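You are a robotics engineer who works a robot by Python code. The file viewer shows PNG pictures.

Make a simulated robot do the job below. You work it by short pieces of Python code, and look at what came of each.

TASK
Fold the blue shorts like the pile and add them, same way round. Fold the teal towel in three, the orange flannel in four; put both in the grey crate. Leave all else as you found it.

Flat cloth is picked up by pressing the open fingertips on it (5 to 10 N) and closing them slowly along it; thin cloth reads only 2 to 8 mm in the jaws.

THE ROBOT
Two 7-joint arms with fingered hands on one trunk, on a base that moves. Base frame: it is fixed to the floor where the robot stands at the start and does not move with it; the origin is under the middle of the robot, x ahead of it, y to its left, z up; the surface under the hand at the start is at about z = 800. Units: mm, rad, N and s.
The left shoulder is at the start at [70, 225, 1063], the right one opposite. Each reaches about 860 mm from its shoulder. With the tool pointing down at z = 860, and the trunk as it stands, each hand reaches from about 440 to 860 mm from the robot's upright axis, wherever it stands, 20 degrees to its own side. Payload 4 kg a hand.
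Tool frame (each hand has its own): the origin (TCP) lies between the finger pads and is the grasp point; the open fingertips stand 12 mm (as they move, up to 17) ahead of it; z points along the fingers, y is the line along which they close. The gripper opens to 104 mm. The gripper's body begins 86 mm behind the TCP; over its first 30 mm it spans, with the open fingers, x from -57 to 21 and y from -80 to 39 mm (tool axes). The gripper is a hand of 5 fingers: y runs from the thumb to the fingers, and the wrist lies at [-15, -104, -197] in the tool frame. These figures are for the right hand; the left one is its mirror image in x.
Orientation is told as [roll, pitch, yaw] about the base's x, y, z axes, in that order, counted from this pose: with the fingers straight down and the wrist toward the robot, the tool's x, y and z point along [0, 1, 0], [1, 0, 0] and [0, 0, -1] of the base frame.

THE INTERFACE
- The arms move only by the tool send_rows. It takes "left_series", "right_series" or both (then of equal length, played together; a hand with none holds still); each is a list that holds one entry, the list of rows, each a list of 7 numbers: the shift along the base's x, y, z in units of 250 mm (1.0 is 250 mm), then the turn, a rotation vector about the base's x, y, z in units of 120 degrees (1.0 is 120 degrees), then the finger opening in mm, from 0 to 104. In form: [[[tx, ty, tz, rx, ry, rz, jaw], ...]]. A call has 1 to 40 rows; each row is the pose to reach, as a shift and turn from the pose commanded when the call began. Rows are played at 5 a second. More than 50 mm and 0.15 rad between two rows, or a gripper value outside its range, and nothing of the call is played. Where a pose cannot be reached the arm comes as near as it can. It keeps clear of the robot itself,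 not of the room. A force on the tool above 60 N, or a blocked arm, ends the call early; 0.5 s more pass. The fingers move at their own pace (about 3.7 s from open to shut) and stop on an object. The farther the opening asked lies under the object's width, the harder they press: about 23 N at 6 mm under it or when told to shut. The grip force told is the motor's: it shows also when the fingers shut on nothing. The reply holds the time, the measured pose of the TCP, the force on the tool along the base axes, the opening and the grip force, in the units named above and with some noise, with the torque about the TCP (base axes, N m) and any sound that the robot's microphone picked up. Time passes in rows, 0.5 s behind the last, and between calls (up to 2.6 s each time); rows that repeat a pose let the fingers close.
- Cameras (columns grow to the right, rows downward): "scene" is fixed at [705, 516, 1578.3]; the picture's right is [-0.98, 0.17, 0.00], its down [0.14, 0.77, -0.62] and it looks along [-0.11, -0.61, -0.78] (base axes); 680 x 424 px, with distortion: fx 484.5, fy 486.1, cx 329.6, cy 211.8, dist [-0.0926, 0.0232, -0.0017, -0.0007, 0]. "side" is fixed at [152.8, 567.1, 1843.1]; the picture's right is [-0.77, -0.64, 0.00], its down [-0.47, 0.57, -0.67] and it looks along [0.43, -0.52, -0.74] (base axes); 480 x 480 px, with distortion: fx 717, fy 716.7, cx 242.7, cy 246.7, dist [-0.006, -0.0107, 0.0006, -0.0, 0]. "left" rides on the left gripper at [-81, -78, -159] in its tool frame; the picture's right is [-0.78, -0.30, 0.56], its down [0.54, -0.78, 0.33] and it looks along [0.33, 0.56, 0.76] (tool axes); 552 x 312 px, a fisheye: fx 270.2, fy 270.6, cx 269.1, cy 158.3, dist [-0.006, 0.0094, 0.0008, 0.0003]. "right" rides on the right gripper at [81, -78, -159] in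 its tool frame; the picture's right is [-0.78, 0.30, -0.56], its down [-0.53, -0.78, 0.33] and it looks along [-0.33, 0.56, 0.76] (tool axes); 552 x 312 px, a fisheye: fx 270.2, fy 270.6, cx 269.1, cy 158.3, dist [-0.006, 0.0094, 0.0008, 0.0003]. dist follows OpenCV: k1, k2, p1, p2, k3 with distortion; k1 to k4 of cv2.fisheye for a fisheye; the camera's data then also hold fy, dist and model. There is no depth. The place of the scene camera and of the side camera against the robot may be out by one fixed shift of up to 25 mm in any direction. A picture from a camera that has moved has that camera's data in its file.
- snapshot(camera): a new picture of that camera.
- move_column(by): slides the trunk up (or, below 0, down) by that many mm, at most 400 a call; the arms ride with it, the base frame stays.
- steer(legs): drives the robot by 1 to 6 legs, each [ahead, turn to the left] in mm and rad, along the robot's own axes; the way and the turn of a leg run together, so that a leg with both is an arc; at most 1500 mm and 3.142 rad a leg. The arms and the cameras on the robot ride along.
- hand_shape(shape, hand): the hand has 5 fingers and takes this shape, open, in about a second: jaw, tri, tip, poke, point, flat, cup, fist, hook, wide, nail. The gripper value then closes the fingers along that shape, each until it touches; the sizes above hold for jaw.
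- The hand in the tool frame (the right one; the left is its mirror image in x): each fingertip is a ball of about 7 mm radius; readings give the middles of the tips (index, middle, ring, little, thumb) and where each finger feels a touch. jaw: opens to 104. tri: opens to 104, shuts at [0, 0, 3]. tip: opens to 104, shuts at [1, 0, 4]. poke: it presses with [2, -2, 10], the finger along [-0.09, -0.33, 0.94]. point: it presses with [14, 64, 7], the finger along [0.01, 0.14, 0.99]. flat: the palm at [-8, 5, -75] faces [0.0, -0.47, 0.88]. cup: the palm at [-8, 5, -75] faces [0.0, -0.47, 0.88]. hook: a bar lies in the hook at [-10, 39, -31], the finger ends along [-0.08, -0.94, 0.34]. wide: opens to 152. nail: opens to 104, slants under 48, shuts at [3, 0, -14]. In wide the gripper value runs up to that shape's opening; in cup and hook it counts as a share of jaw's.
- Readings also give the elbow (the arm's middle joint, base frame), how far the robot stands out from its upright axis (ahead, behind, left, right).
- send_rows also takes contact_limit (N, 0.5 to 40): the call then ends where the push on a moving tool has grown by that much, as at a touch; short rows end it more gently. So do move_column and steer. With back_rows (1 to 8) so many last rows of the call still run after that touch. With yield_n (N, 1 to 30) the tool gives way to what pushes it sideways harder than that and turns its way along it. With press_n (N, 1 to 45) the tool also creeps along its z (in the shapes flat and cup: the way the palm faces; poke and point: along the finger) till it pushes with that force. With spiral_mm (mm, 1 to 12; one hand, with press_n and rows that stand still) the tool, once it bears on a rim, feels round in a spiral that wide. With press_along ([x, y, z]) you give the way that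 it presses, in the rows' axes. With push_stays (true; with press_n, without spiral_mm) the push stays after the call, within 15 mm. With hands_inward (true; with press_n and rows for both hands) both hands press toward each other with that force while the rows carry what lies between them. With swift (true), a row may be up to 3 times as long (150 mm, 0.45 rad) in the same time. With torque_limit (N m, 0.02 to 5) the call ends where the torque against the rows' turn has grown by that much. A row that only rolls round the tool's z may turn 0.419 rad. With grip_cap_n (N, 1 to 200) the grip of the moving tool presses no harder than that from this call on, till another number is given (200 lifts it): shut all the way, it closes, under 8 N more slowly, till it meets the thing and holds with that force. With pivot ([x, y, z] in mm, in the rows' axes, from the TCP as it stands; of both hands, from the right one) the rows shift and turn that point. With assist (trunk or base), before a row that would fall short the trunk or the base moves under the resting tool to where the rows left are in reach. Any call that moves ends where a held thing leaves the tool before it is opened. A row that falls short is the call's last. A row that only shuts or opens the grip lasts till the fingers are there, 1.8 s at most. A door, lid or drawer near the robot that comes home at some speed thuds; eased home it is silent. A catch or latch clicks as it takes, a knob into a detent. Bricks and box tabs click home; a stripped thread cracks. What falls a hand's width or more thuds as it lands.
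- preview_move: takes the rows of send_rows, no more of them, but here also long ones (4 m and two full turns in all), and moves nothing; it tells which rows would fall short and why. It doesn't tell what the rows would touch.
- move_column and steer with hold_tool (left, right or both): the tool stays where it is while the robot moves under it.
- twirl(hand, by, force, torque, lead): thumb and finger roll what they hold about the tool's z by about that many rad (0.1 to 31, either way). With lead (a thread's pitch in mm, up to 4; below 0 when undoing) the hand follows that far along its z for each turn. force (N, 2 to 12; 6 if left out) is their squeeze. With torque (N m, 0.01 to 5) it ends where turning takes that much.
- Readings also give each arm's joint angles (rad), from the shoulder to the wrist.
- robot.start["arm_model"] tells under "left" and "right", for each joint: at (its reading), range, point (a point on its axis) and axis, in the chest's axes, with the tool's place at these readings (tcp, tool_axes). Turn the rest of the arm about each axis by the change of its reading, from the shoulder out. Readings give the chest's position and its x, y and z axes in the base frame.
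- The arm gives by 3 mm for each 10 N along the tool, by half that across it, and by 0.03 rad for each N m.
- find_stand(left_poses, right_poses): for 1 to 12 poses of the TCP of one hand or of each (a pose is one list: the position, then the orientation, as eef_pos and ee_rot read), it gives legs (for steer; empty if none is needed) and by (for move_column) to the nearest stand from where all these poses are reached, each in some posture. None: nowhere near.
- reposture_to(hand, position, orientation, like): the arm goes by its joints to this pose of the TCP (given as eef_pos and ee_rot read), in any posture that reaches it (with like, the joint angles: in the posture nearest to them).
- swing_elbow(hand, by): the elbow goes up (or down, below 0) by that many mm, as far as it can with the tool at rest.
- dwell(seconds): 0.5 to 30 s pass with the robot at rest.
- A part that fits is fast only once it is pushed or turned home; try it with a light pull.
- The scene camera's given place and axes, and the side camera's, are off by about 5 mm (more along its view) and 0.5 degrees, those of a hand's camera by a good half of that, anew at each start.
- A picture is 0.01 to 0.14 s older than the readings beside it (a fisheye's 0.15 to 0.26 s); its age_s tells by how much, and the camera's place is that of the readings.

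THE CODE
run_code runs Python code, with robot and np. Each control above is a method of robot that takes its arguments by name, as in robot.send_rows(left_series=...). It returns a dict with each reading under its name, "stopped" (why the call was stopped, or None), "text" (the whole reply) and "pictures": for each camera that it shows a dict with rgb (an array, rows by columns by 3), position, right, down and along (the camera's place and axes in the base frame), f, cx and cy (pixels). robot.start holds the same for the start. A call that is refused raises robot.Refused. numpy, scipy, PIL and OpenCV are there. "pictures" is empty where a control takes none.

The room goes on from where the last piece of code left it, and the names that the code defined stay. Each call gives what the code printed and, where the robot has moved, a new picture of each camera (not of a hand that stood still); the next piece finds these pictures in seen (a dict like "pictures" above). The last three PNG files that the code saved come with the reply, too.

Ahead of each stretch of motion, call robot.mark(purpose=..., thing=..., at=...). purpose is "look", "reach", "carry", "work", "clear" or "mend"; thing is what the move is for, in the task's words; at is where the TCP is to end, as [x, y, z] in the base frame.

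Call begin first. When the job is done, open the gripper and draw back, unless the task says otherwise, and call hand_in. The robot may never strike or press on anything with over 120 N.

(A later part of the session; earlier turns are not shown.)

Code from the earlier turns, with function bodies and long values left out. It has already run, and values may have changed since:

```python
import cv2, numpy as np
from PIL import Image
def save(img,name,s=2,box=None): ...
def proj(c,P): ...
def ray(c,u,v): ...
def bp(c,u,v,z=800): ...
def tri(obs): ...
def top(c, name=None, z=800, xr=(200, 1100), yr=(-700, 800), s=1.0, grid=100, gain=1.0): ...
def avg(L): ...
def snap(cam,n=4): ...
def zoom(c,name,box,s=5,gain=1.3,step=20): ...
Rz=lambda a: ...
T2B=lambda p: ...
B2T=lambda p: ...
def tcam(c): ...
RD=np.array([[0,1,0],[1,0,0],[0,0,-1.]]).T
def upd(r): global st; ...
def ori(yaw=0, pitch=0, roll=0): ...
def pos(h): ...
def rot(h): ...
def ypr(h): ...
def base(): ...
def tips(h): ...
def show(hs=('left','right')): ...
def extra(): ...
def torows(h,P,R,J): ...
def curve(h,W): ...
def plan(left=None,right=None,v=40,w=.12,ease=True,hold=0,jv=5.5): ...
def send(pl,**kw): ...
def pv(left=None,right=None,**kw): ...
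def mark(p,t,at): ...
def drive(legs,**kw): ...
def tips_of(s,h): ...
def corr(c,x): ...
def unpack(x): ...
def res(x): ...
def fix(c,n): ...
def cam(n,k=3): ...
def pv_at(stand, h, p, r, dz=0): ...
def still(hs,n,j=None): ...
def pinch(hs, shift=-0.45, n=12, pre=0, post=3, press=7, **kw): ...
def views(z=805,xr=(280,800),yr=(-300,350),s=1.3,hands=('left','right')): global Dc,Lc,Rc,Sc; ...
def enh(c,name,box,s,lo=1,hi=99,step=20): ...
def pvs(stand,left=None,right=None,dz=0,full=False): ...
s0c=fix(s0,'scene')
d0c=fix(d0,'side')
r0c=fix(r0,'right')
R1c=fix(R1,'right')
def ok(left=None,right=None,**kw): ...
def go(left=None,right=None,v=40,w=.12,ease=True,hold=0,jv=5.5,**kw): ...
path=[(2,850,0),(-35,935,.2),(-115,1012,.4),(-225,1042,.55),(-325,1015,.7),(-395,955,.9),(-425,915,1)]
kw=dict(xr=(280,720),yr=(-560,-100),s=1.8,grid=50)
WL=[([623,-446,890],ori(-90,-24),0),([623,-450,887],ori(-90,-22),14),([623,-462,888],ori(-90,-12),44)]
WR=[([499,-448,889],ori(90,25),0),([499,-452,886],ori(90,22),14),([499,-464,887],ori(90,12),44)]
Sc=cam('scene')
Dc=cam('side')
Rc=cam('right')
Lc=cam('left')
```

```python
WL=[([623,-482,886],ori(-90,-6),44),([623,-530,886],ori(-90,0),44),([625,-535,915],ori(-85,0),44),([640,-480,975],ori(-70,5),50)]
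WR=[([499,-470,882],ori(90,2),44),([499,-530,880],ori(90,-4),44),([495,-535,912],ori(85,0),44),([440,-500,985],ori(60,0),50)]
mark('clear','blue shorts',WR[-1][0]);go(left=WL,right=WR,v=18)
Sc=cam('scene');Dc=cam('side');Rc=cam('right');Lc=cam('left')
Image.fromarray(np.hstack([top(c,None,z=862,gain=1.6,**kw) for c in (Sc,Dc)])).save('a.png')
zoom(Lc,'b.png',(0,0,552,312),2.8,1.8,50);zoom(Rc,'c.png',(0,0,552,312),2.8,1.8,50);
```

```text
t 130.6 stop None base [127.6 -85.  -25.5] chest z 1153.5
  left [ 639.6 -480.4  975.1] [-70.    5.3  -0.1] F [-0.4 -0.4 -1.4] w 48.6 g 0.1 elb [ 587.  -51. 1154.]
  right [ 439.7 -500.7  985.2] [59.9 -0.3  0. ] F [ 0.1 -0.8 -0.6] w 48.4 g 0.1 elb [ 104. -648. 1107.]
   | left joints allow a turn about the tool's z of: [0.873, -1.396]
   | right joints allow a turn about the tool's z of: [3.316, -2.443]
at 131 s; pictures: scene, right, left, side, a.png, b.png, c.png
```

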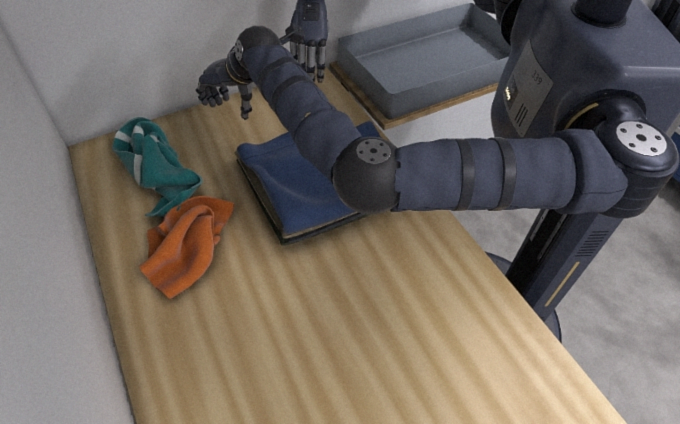

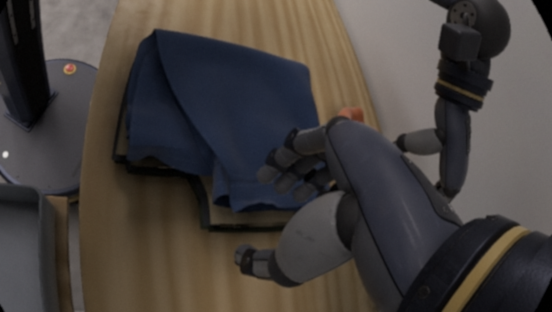

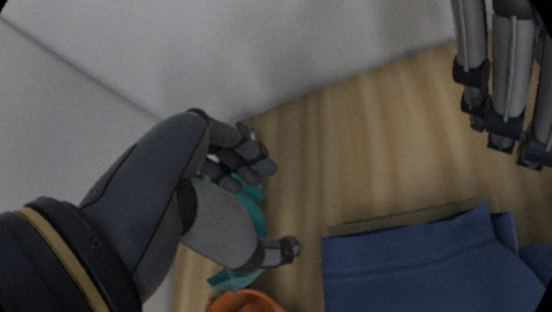

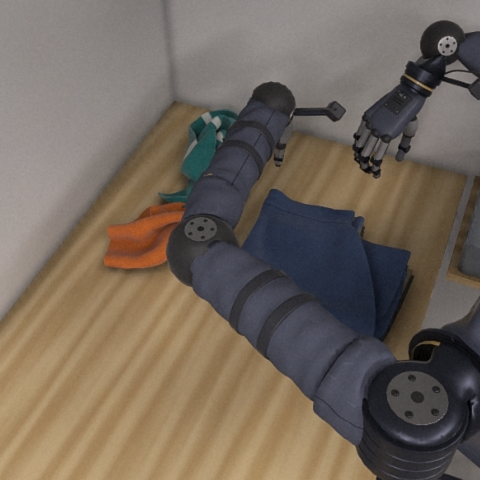

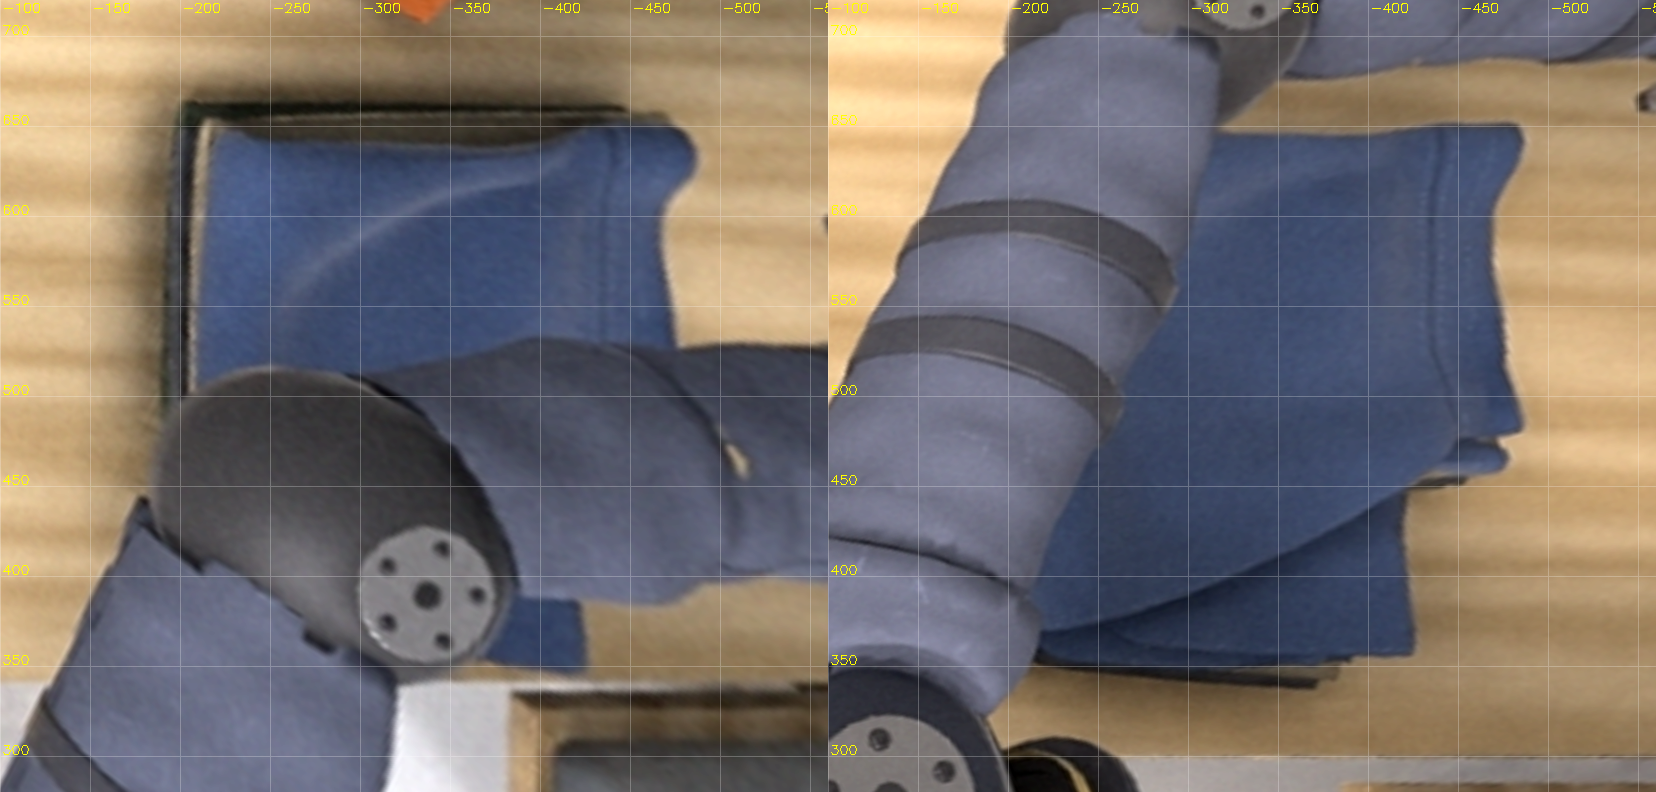

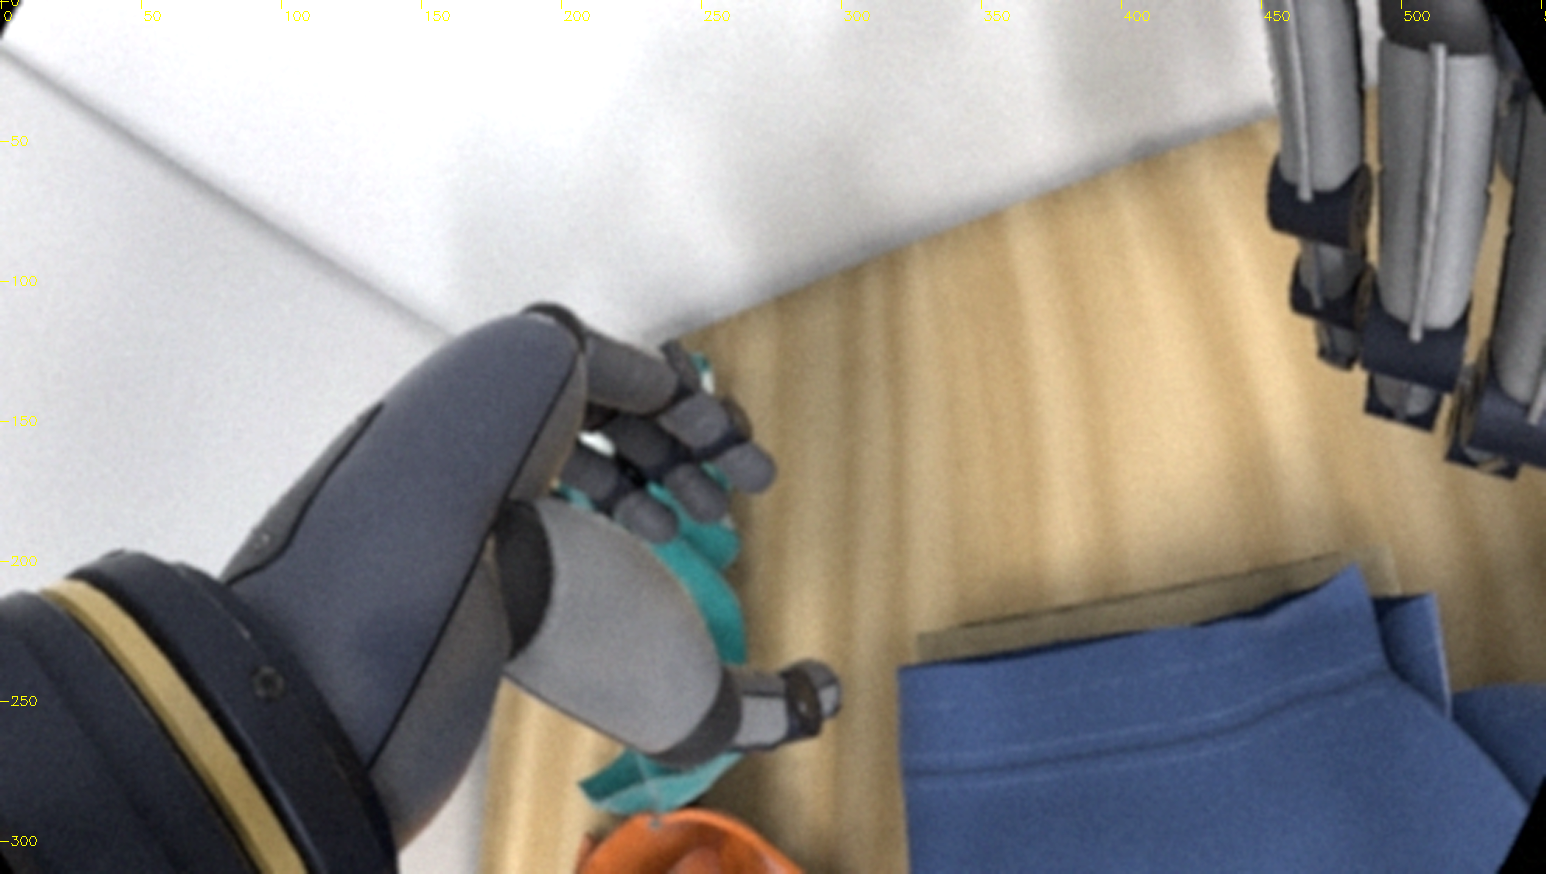

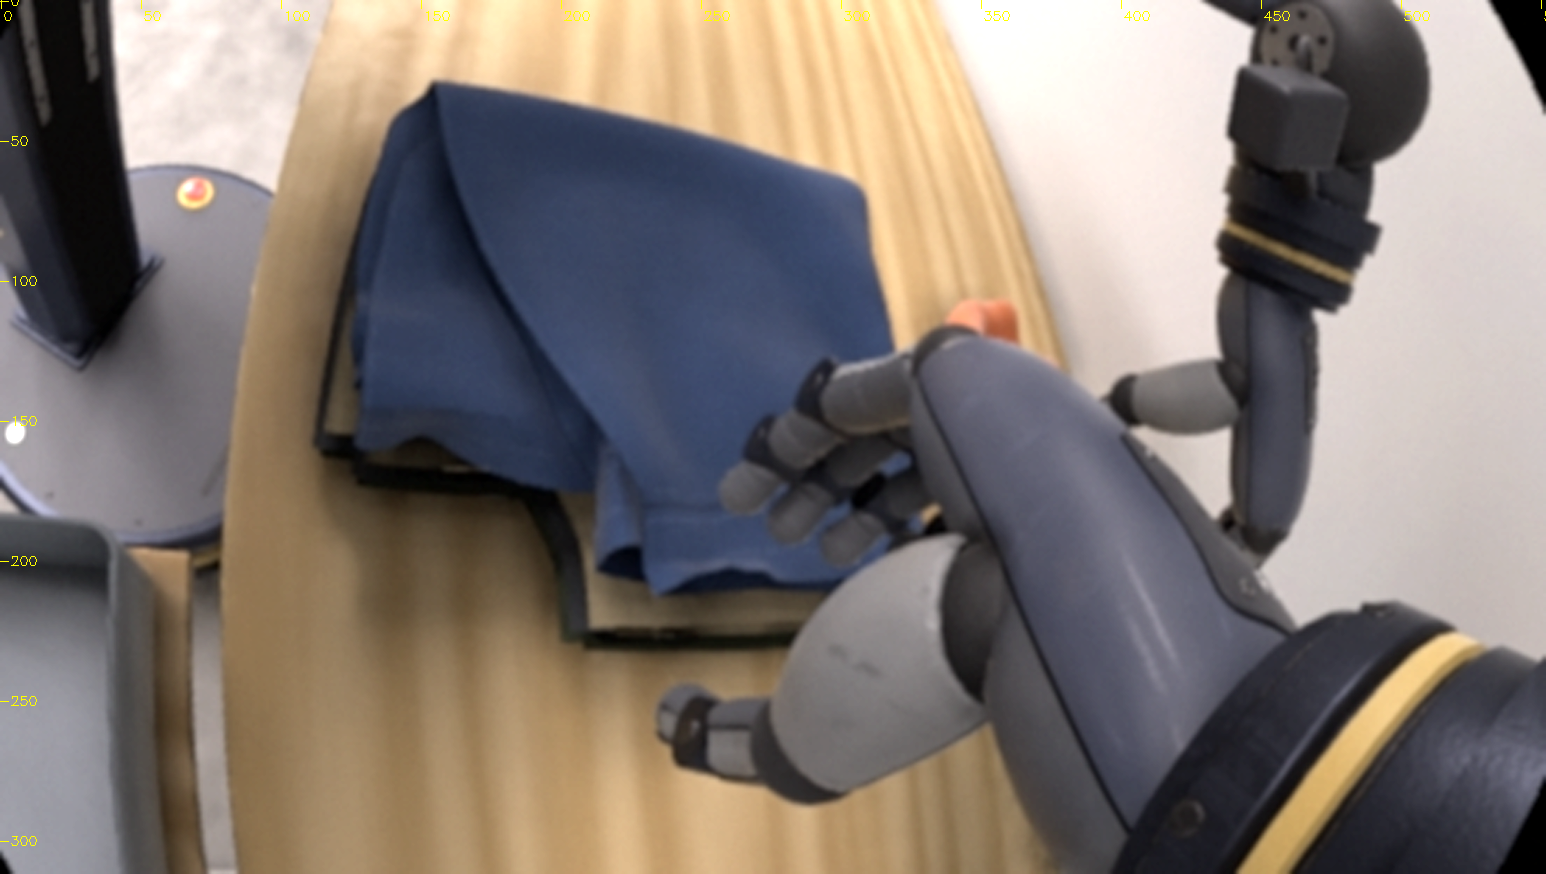

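```python
F={'teal tip':[(s0c,145,214),(d0c,158,192),(r0c,283,68),(R1c,319,52)],
'teal bend':[(s0c,201,179),(d0c,226,193),(r0c,297,116),(R1c,328,86)],
'teal edge mid':[(s0c,178,194),(d0c,194,194)],
'teal peak':[(s0c,148,134),(d0c,214,128)],
'teal left bulge':[(s0c,140,184),(d0c,180,169)],
'or corner1':[(s0c,233,203),(d0c,226,235),(r0c,259,119)],
'or corner2':[(s0c,147,229),(r0c,267,54.5)],
'or top1':[(s0c,139,266),(d0c,107,227),(r0c,239,29)],
'or top2':[(s0c,169,298),(d0c,104,264),(r0c,208,28)],
'or rim':[(s0c,200,196),(d0c,200,204)]}
for k,o in F.items(): p,e=tri(o);print(k,p.round(0),np.round(e,1))
Image.fromarray(np.hstack([enh(s0c,None,(105,108,215,228),7.5,1,97),enh(d0c,None,(150,100,255,220),7.5,1,97)])).save('a.png')
Image.fromarray(np.hstack([enh(r0c,None,(270,55,375,130),8,1,97),enh(R1c,None,(305,50,400,125),8,1,97)])).save('b.png')
```

```text
teal tip [ 876. -429.  815.] [2.7 2.8 2.5 5.3]
teal bend [ 742. -468.  825.] [4.3 3.2 3.2 4. ]
teal edge mid [ 798. -435.  835.] [0.6 0.6]
teal peak [ 811. -568.  900.] [1.1 1.1]
teal left bulge [ 863. -506.  826.] [2.5 2.5]
or corner1 [ 701. -375.  815.] [1.  0.7 0.5]
or corner2 [ 878. -373.  833.] [2.7 2.7]
or top1 [ 913. -289.  837.] [4.1 1.8 2.8]
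or top2 [ 883. -217.  818.] [1.3 1.5 2.8]
or rim [ 761. -385.  863.] [2.7 2.7]
at 131 s; pictures: a.png, b.png
```

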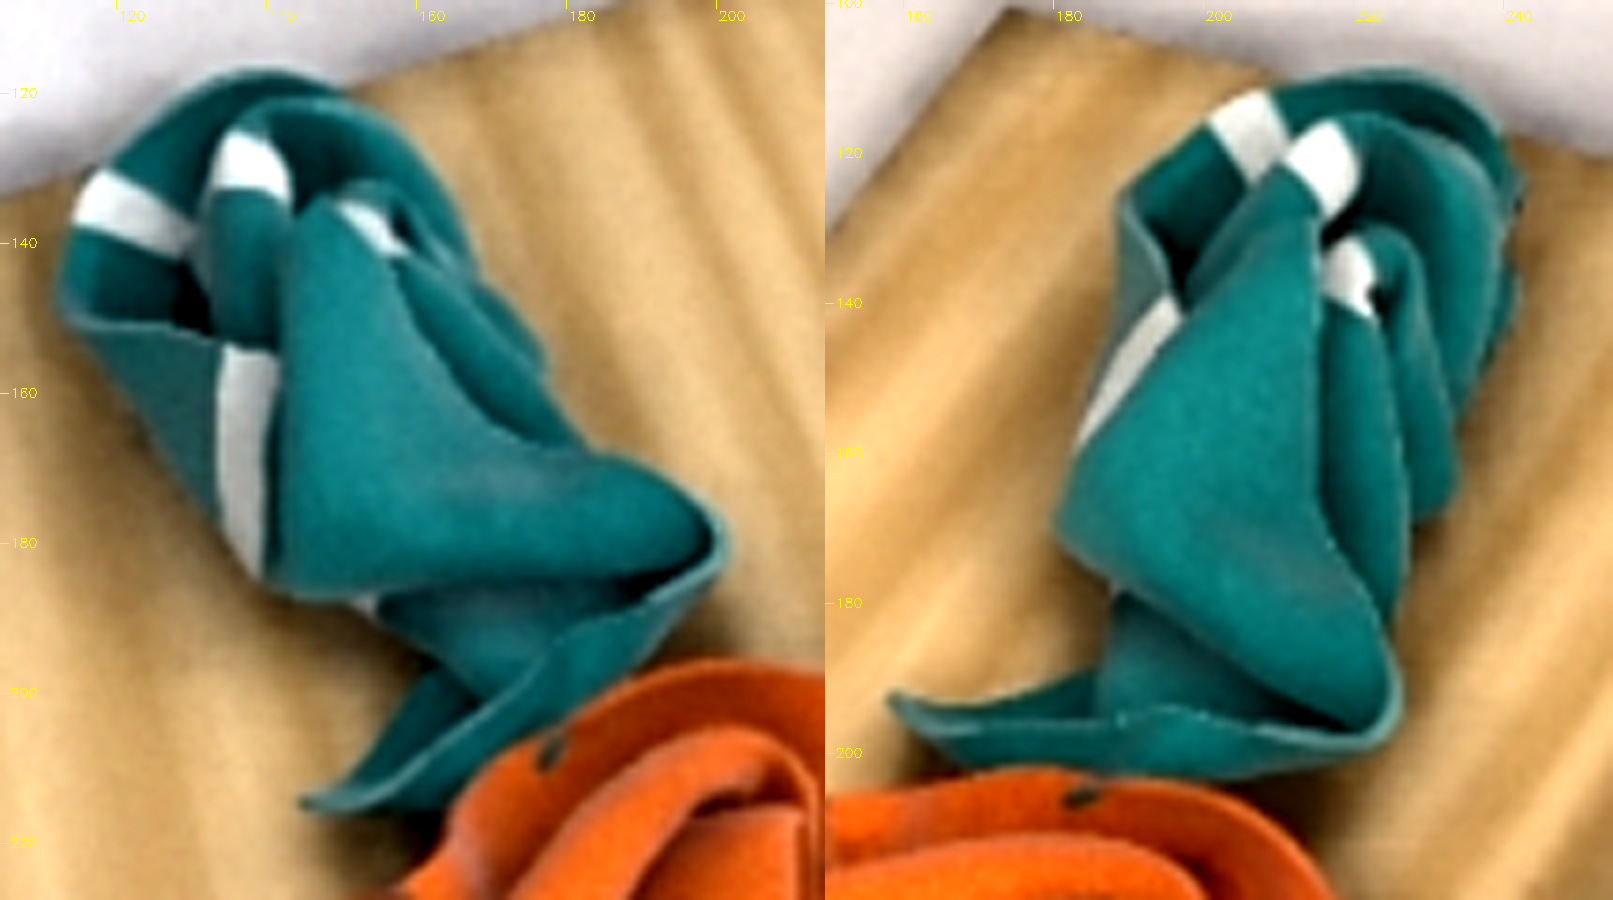

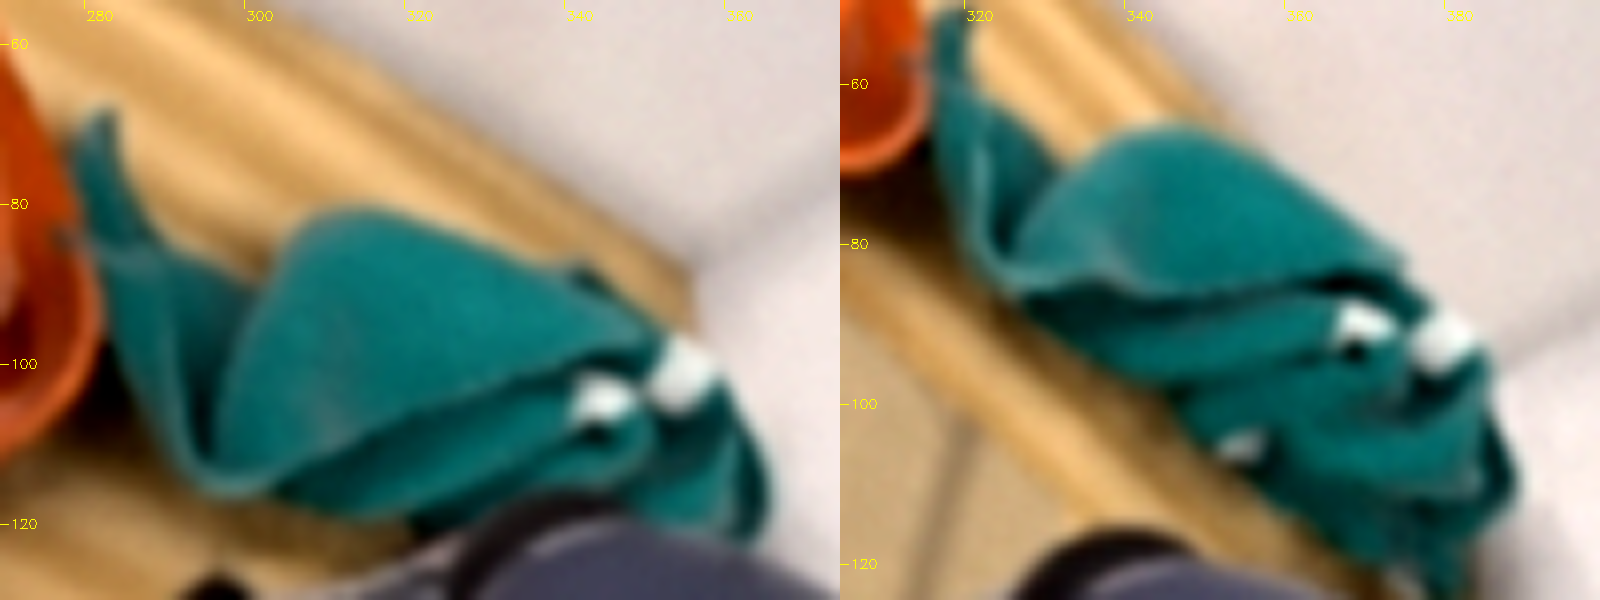

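```python
for s in [(127.6,-85,-25.5),(175,-108,-25.5),(178,-115,-35)]:
    for o in [(-90,0,25),(-90,0,40),(-70,10,25)]:
        print(o,end=' ');pvs(s,left=[([790,-432,900],ori(*o)),([850,-432,814],ori(*o))])
```

```text
(-90, 0, 25) (127.6, -85, -25.5) 0 left hand would fall short: row 2 (row 2: the arm is stretched; short by 35.0 mm and 0.0 rad; no clear posture reaches the last pose from here; it does with the base 100.0 mm ahead and 0.0 to the left; with assist the robot looks for a place from which the rows are in reach)
(-90, 0, 40) (127.6, -85, -25.5) 0 every row is in reach
(-70, 10, 25) (127.6, -85, -25.5) 0 every row is in reach
(-90, 0, 25) (175, -108, -25.5) 0 every row is in reach
(-90, 0, 40) (175, -108, -25.5) 0 every row is in reach
(-70, 10, 25) (175, -108, -25.5) 0 every row is in reach
(-90, 0, 25) (178, -115, -35) 0 every row is in reach
(-90, 0, 40) (178, -115, -35) 0 every row is in reach
(-70, 10, 25) (178, -115, -35) 0 every row is in reach
at 131 s; pictures: scene, side
```

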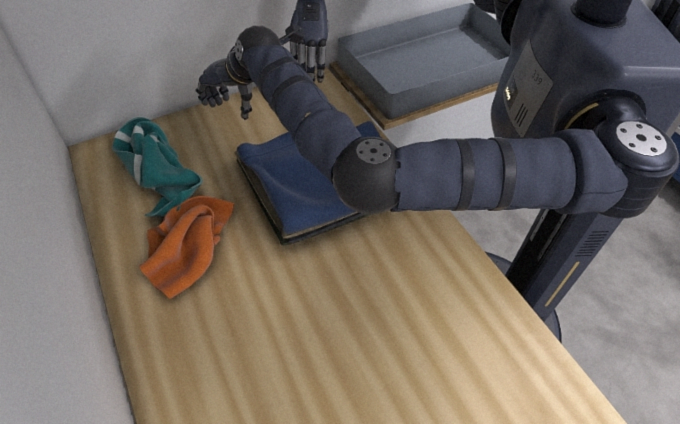

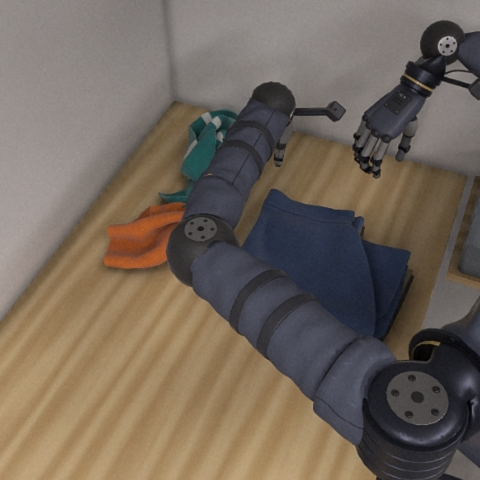

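```python
oG=ori(-75,5,28)
print(np.array([850,-432,815])+oG.as_matrix()@RD@np.array([-81,-78,-159]))
pvs(tuple(base()),left=[([790,-432,900],oG),([850,-432,815],oG)])
WL=[([770,-445,945],ori(-73,5,18),40),([832,-432,868],oG,36)]
WR=[([430,-420,1005],ori(30),48),([420,-360,1020],ori(10),48)]
mark('reach','teal towel',WL[-1][0]);go(left=WL,right=WR,v=30)
Lc=cam('left');Rc=cam('right');Sc=cam('scene');Dc=cam('side')
def dots(c,P,name,box,s,gain=1.6):
    im=zoom(c,None,box,s,gain,50 if s<4 else 20)
    for p in P:
        u,v=proj(c,p);cv2.circle(im,(int((u-box[0]+.5)*s),int((v-box[1]+.5)*s)),5,(255,0,255),2)
    if name: Image.fromarray(im).save(name)
    return im
dots(Lc,[(876,-429,815),(850,-432,812),(798,-435,835)],'a.png',(150,60,450,312),4.5);
```

```text
[ 686.39561885 -386.15730116  910.17380644]
(np.float64(127.61681364316951), np.float64(-85.0268126861436), np.float64(-25.537071147449264)) 0 left hand would fall short: row 2 (row 2: the arm is stretched; short by 4.0 mm and 0.0 rad; the last pose is in reach with the trunk moved by -50.0 mm; with assist the robot looks for a place from which the rows are in reach)
t 133.0 stop None base [127.6 -85.  -25.5] chest z 1153.3
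  left [ 832.6 -431.9  867.3] [-74.9   4.9  28.3] F [0.5 0.2 0.8] w 37.2 g 0.0 elb [ 570.  -74. 1098.]
  right [ 420.1 -359.5 1019.5] [ 9.9 -0.   0.2] F [ 0.9 -0.7 -0.9] w 48.2 g 0.1 elb [ 159. -644. 1128.]
   | left joints allow a turn about the tool's z of: [0.0, 0.0]
   | right joints allow a turn about the tool's z of: [0.175, -3.84]
at 133 s; pictures: scene, right, left, side, a.png
```

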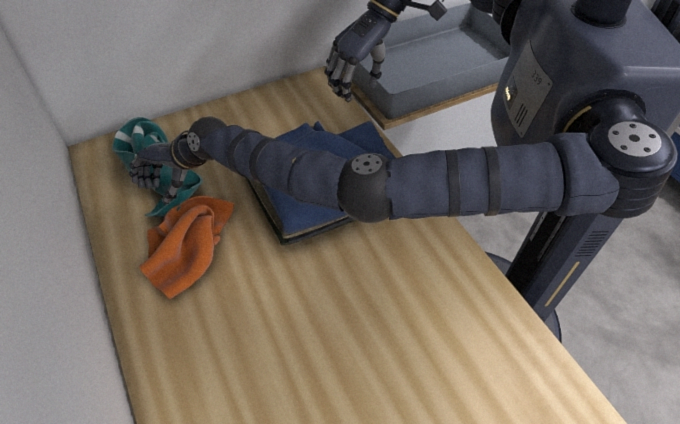

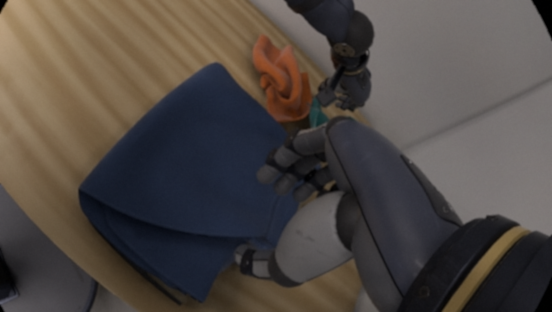

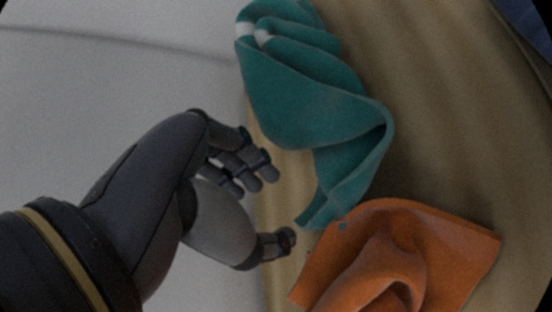

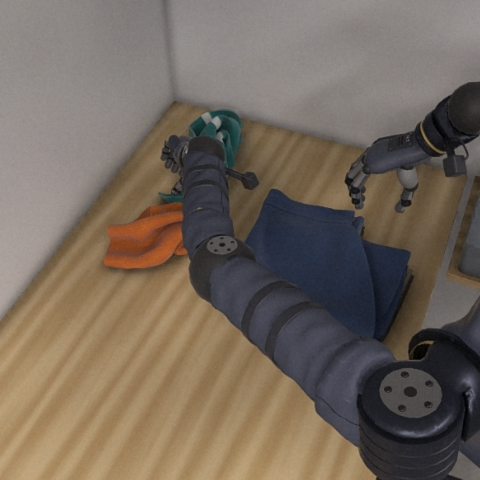

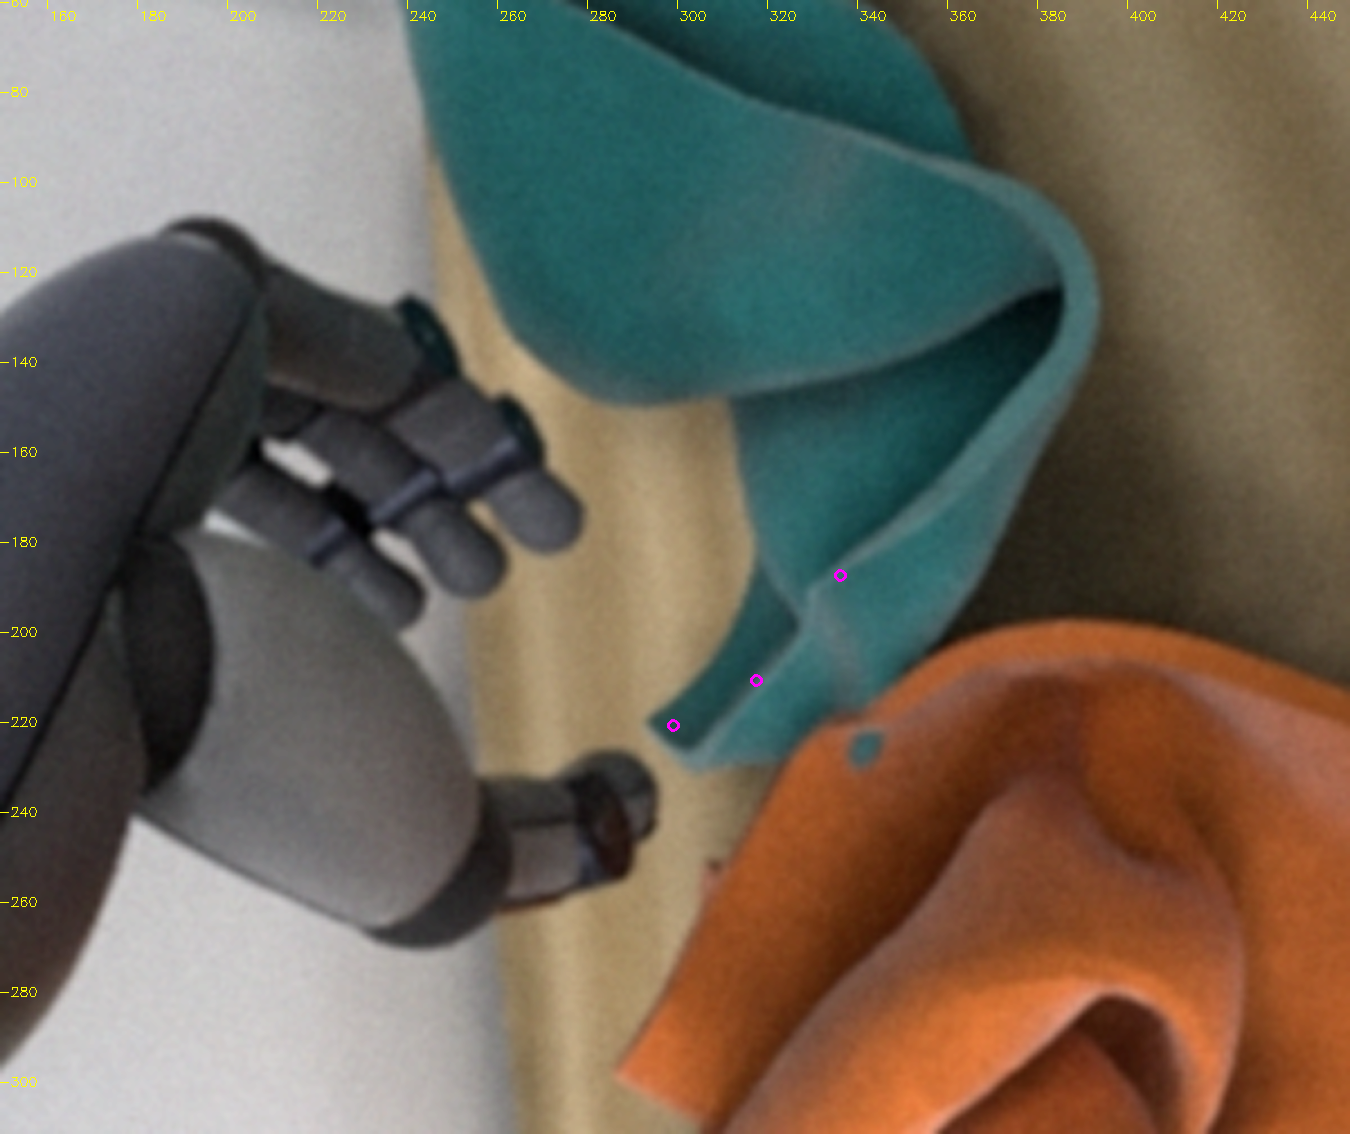

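```python
print(tri([(s0c,145,214),(d0c,158,192),(Lc,294,220)]),tri([(s0c,178,207),(d0c,184,205),(Lc,342,226)]))
oG=ori(-75,5,30)
WL=[([846,-432,840],oG,40),([847,-432,816],oG,40)]
mark('reach','teal towel',WL[-1][0]);go(left=WL,v=15,contact_limit=8)
print(tips('left').round(0).tolist())
Lc=cam('left');zoom(Lc,'a.png',(170,100,420,300),5,1.7);
```

```text
(array([ 875.50370519, -428.24573467,  819.98898556]), [1.404689456639167, 1.4368866610462914, 1.6863092922165852]) (array([ 807.97753401, -408.93280631,  825.67762327]), [0.3406714176009545, 0.6465993256798079, 0.82559158891458])
t 135.7 stop None base [127.6 -85.  -25.5] chest z 1153.3
  left [ 846.8 -432.4  816.2] [-75.1   5.1  30. ] F [ 0.3 -1.   1. ] w 40.0 g 0.1 elb [ 534. -114. 1065.]
   | left joints allow a turn about the tool's z of: [0.0, 0.0]
[[851.0, -460.0, 813.0], [865.0, -455.0, 820.0], [876.0, -451.0, 832.0], [884.0, -450.0, 850.0], [841.0, -407.0, 812.0]]
at 136 s; pictures: scene, left, side, a.png
```

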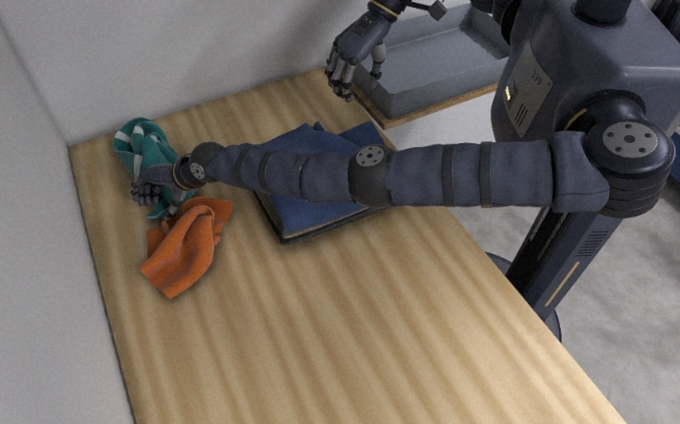

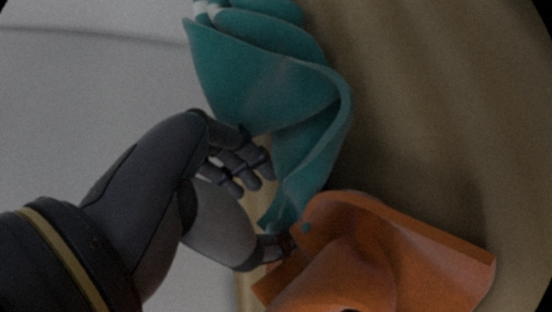

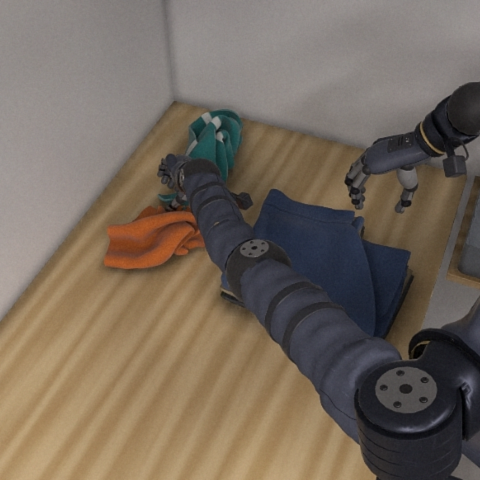

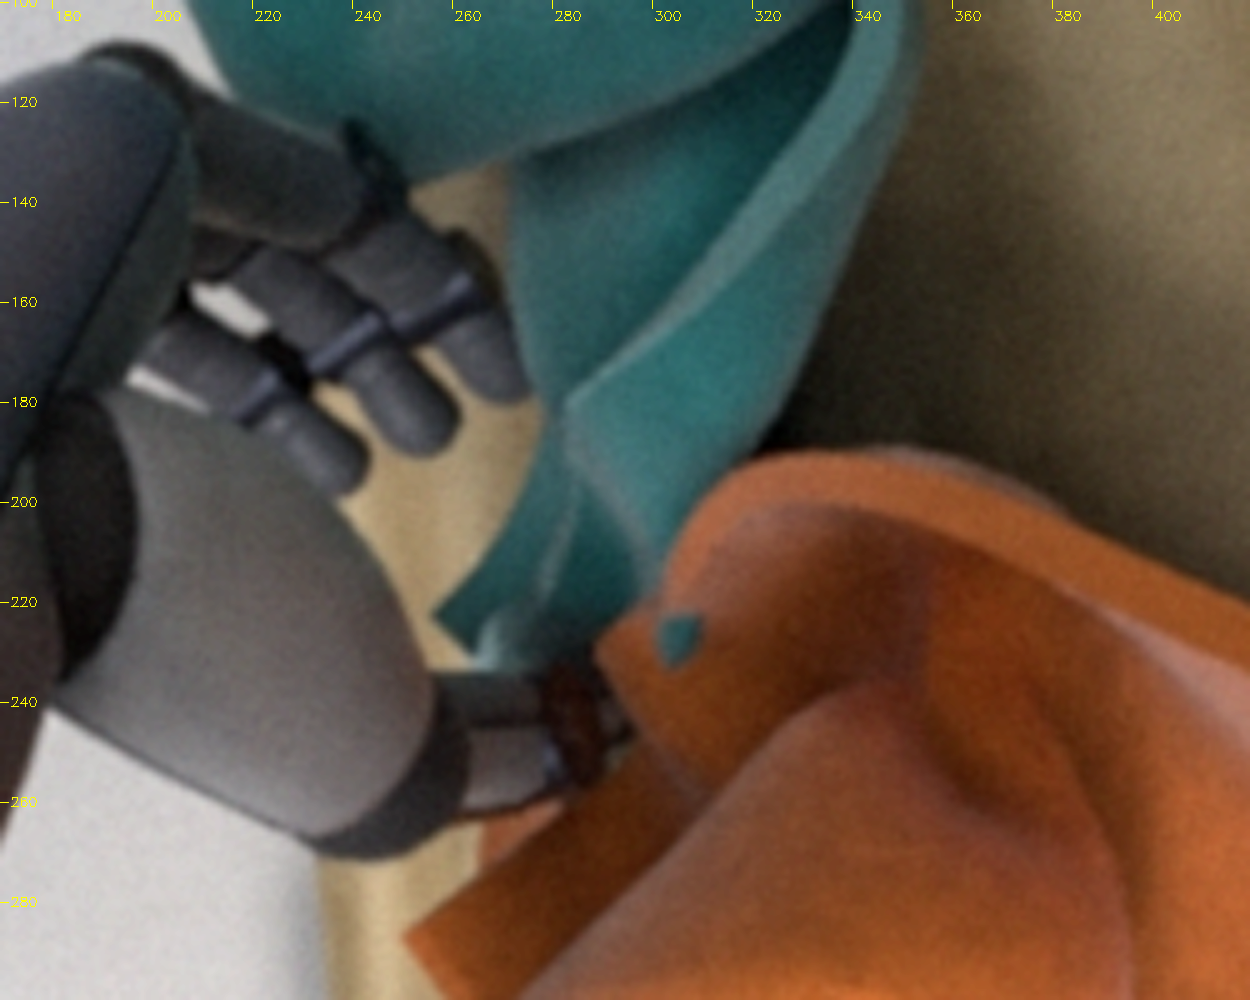

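```python
go(left=[([848,-431,814],oG,0)],v=15,hold=3)
print(tips('left').round(0).tolist())
mark('carry','teal towel',(830,-460,930))
go(left=[([846,-436,850],oG,0),([830,-460,930],ori(-72,5,25),0)],v=25)
Lc=cam('left');zoom(Lc,'a.png',(100,0,552,312),3.2,1.7,50);
```

```text
t 138.9 stop None base [127.6 -85.  -25.5] chest z 1153.3
  left [ 848.  -431.1  816. ] [-75.1   5.2  30. ] F [ 0.1 -0.   2. ] w 4.8 g 23.0 elb [ 533. -115. 1064.]
   | left_mean force: [-0.13, -0.11, 1.94]
   | right_mean force: [1.29, -0.43, -0.85]
   | left joints allow a turn about the tool's z of: [0.0, 0.0]
[[848.0, -444.0, 811.0], [861.0, -435.0, 820.0], [872.0, -429.0, 829.0], [879.0, -427.0, 848.0], [846.0, -429.0, 814.0]]
t 140.7 stop None base [127.6 -85.  -25.5] chest z 1153.3
  left [ 830.2 -458.9  928.8] [-72.    4.5  25.2] F [1.6 0.4 0. ] w 4.2 g 23.1 elb [ 547. -115. 1124.]
   | left joints allow a turn about the tool's z of: [0.0, 0.0]
at 141 s; pictures: scene, left, side, a.png
```

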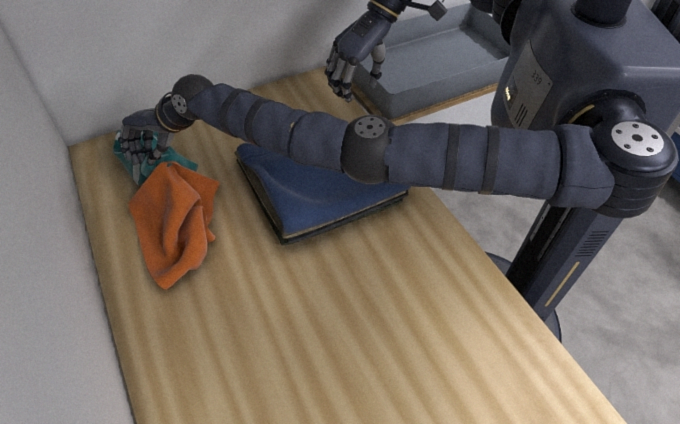

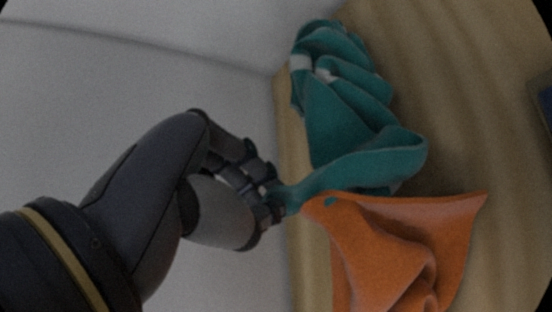

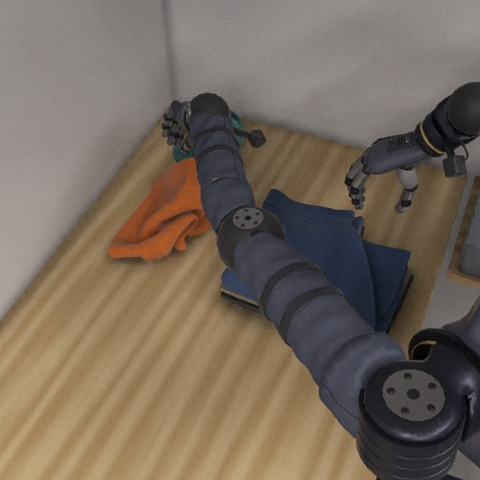

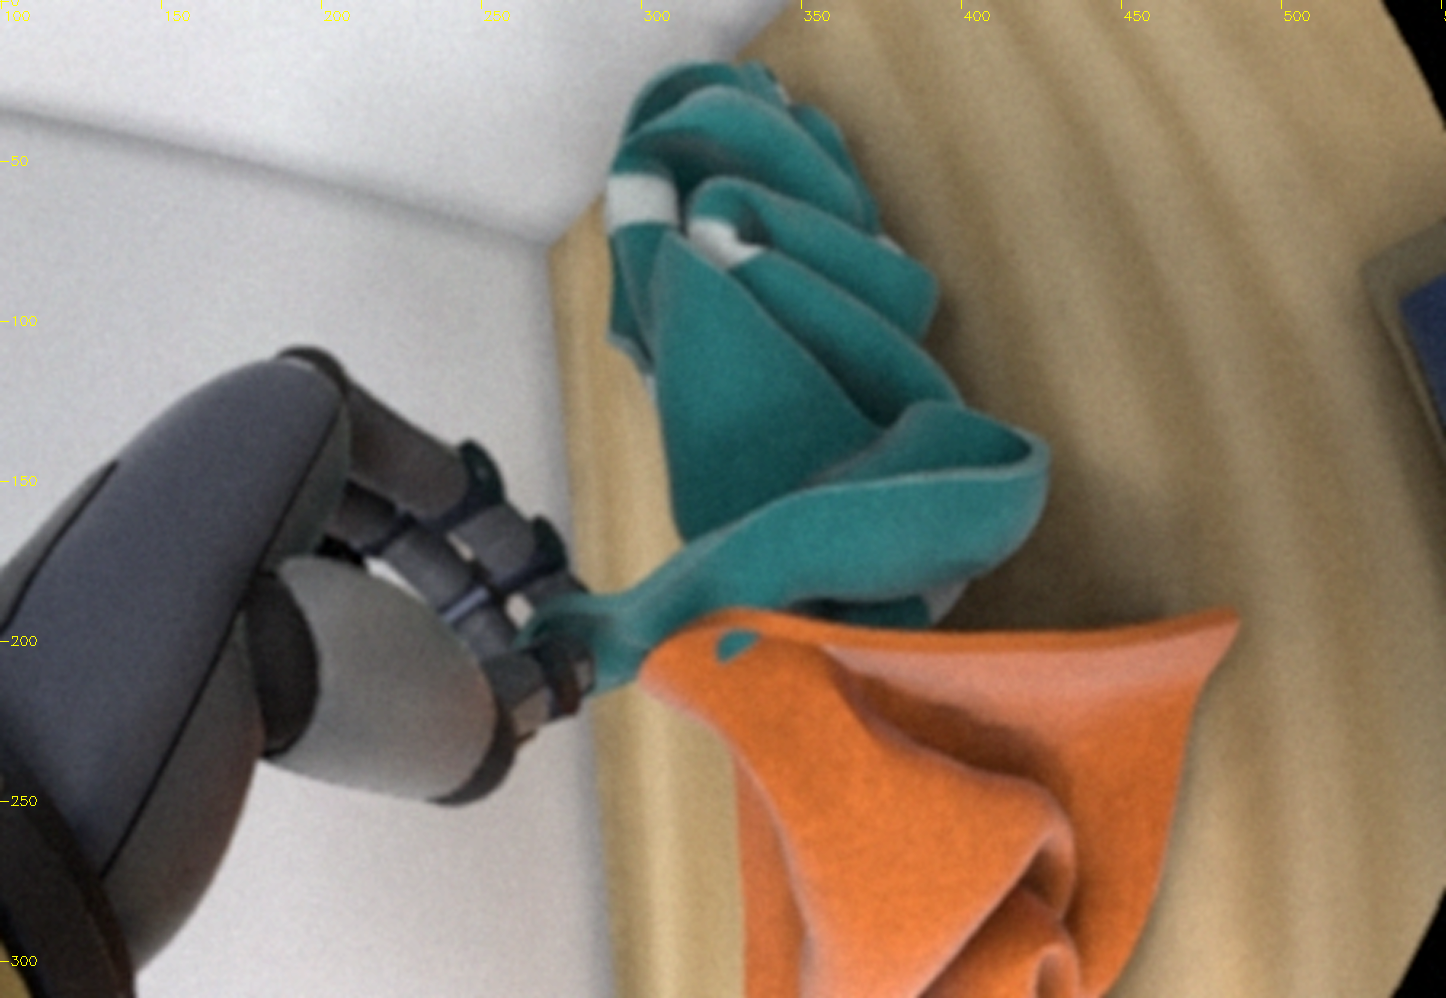

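```python
WL=[([815,-470,1060],ori(-68,8,20),0)]
mark('carry','teal towel',WL[-1][0]);go(left=WL,v=25)
Lc=cam('left');Rc=cam('right');Sc=cam('scene');Dc=cam('side')
zoom(Lc,'a.png',(200,0,552,312),3.6,1.7,50);zoom(Rc,'b.png',(200,0,420,160),6,1.7);zoom(Sc,'c.png',(60,40,280,310),5,1.5);
```

```text
t 144.0 stop None base [127.6 -85.  -25.5] chest z 1152.1
  left [ 815.  -470.4 1059.6] [-68.1   8.   19.7] F [-0.3  0.4  0.1] w 4.2 g 22.5 elb [ 547. -114. 1191.]
   | left joints allow a turn about the tool's z of: [0.0, -0.873]
at 147 s; pictures: scene, left, side, a.png, b.png, c.png
```

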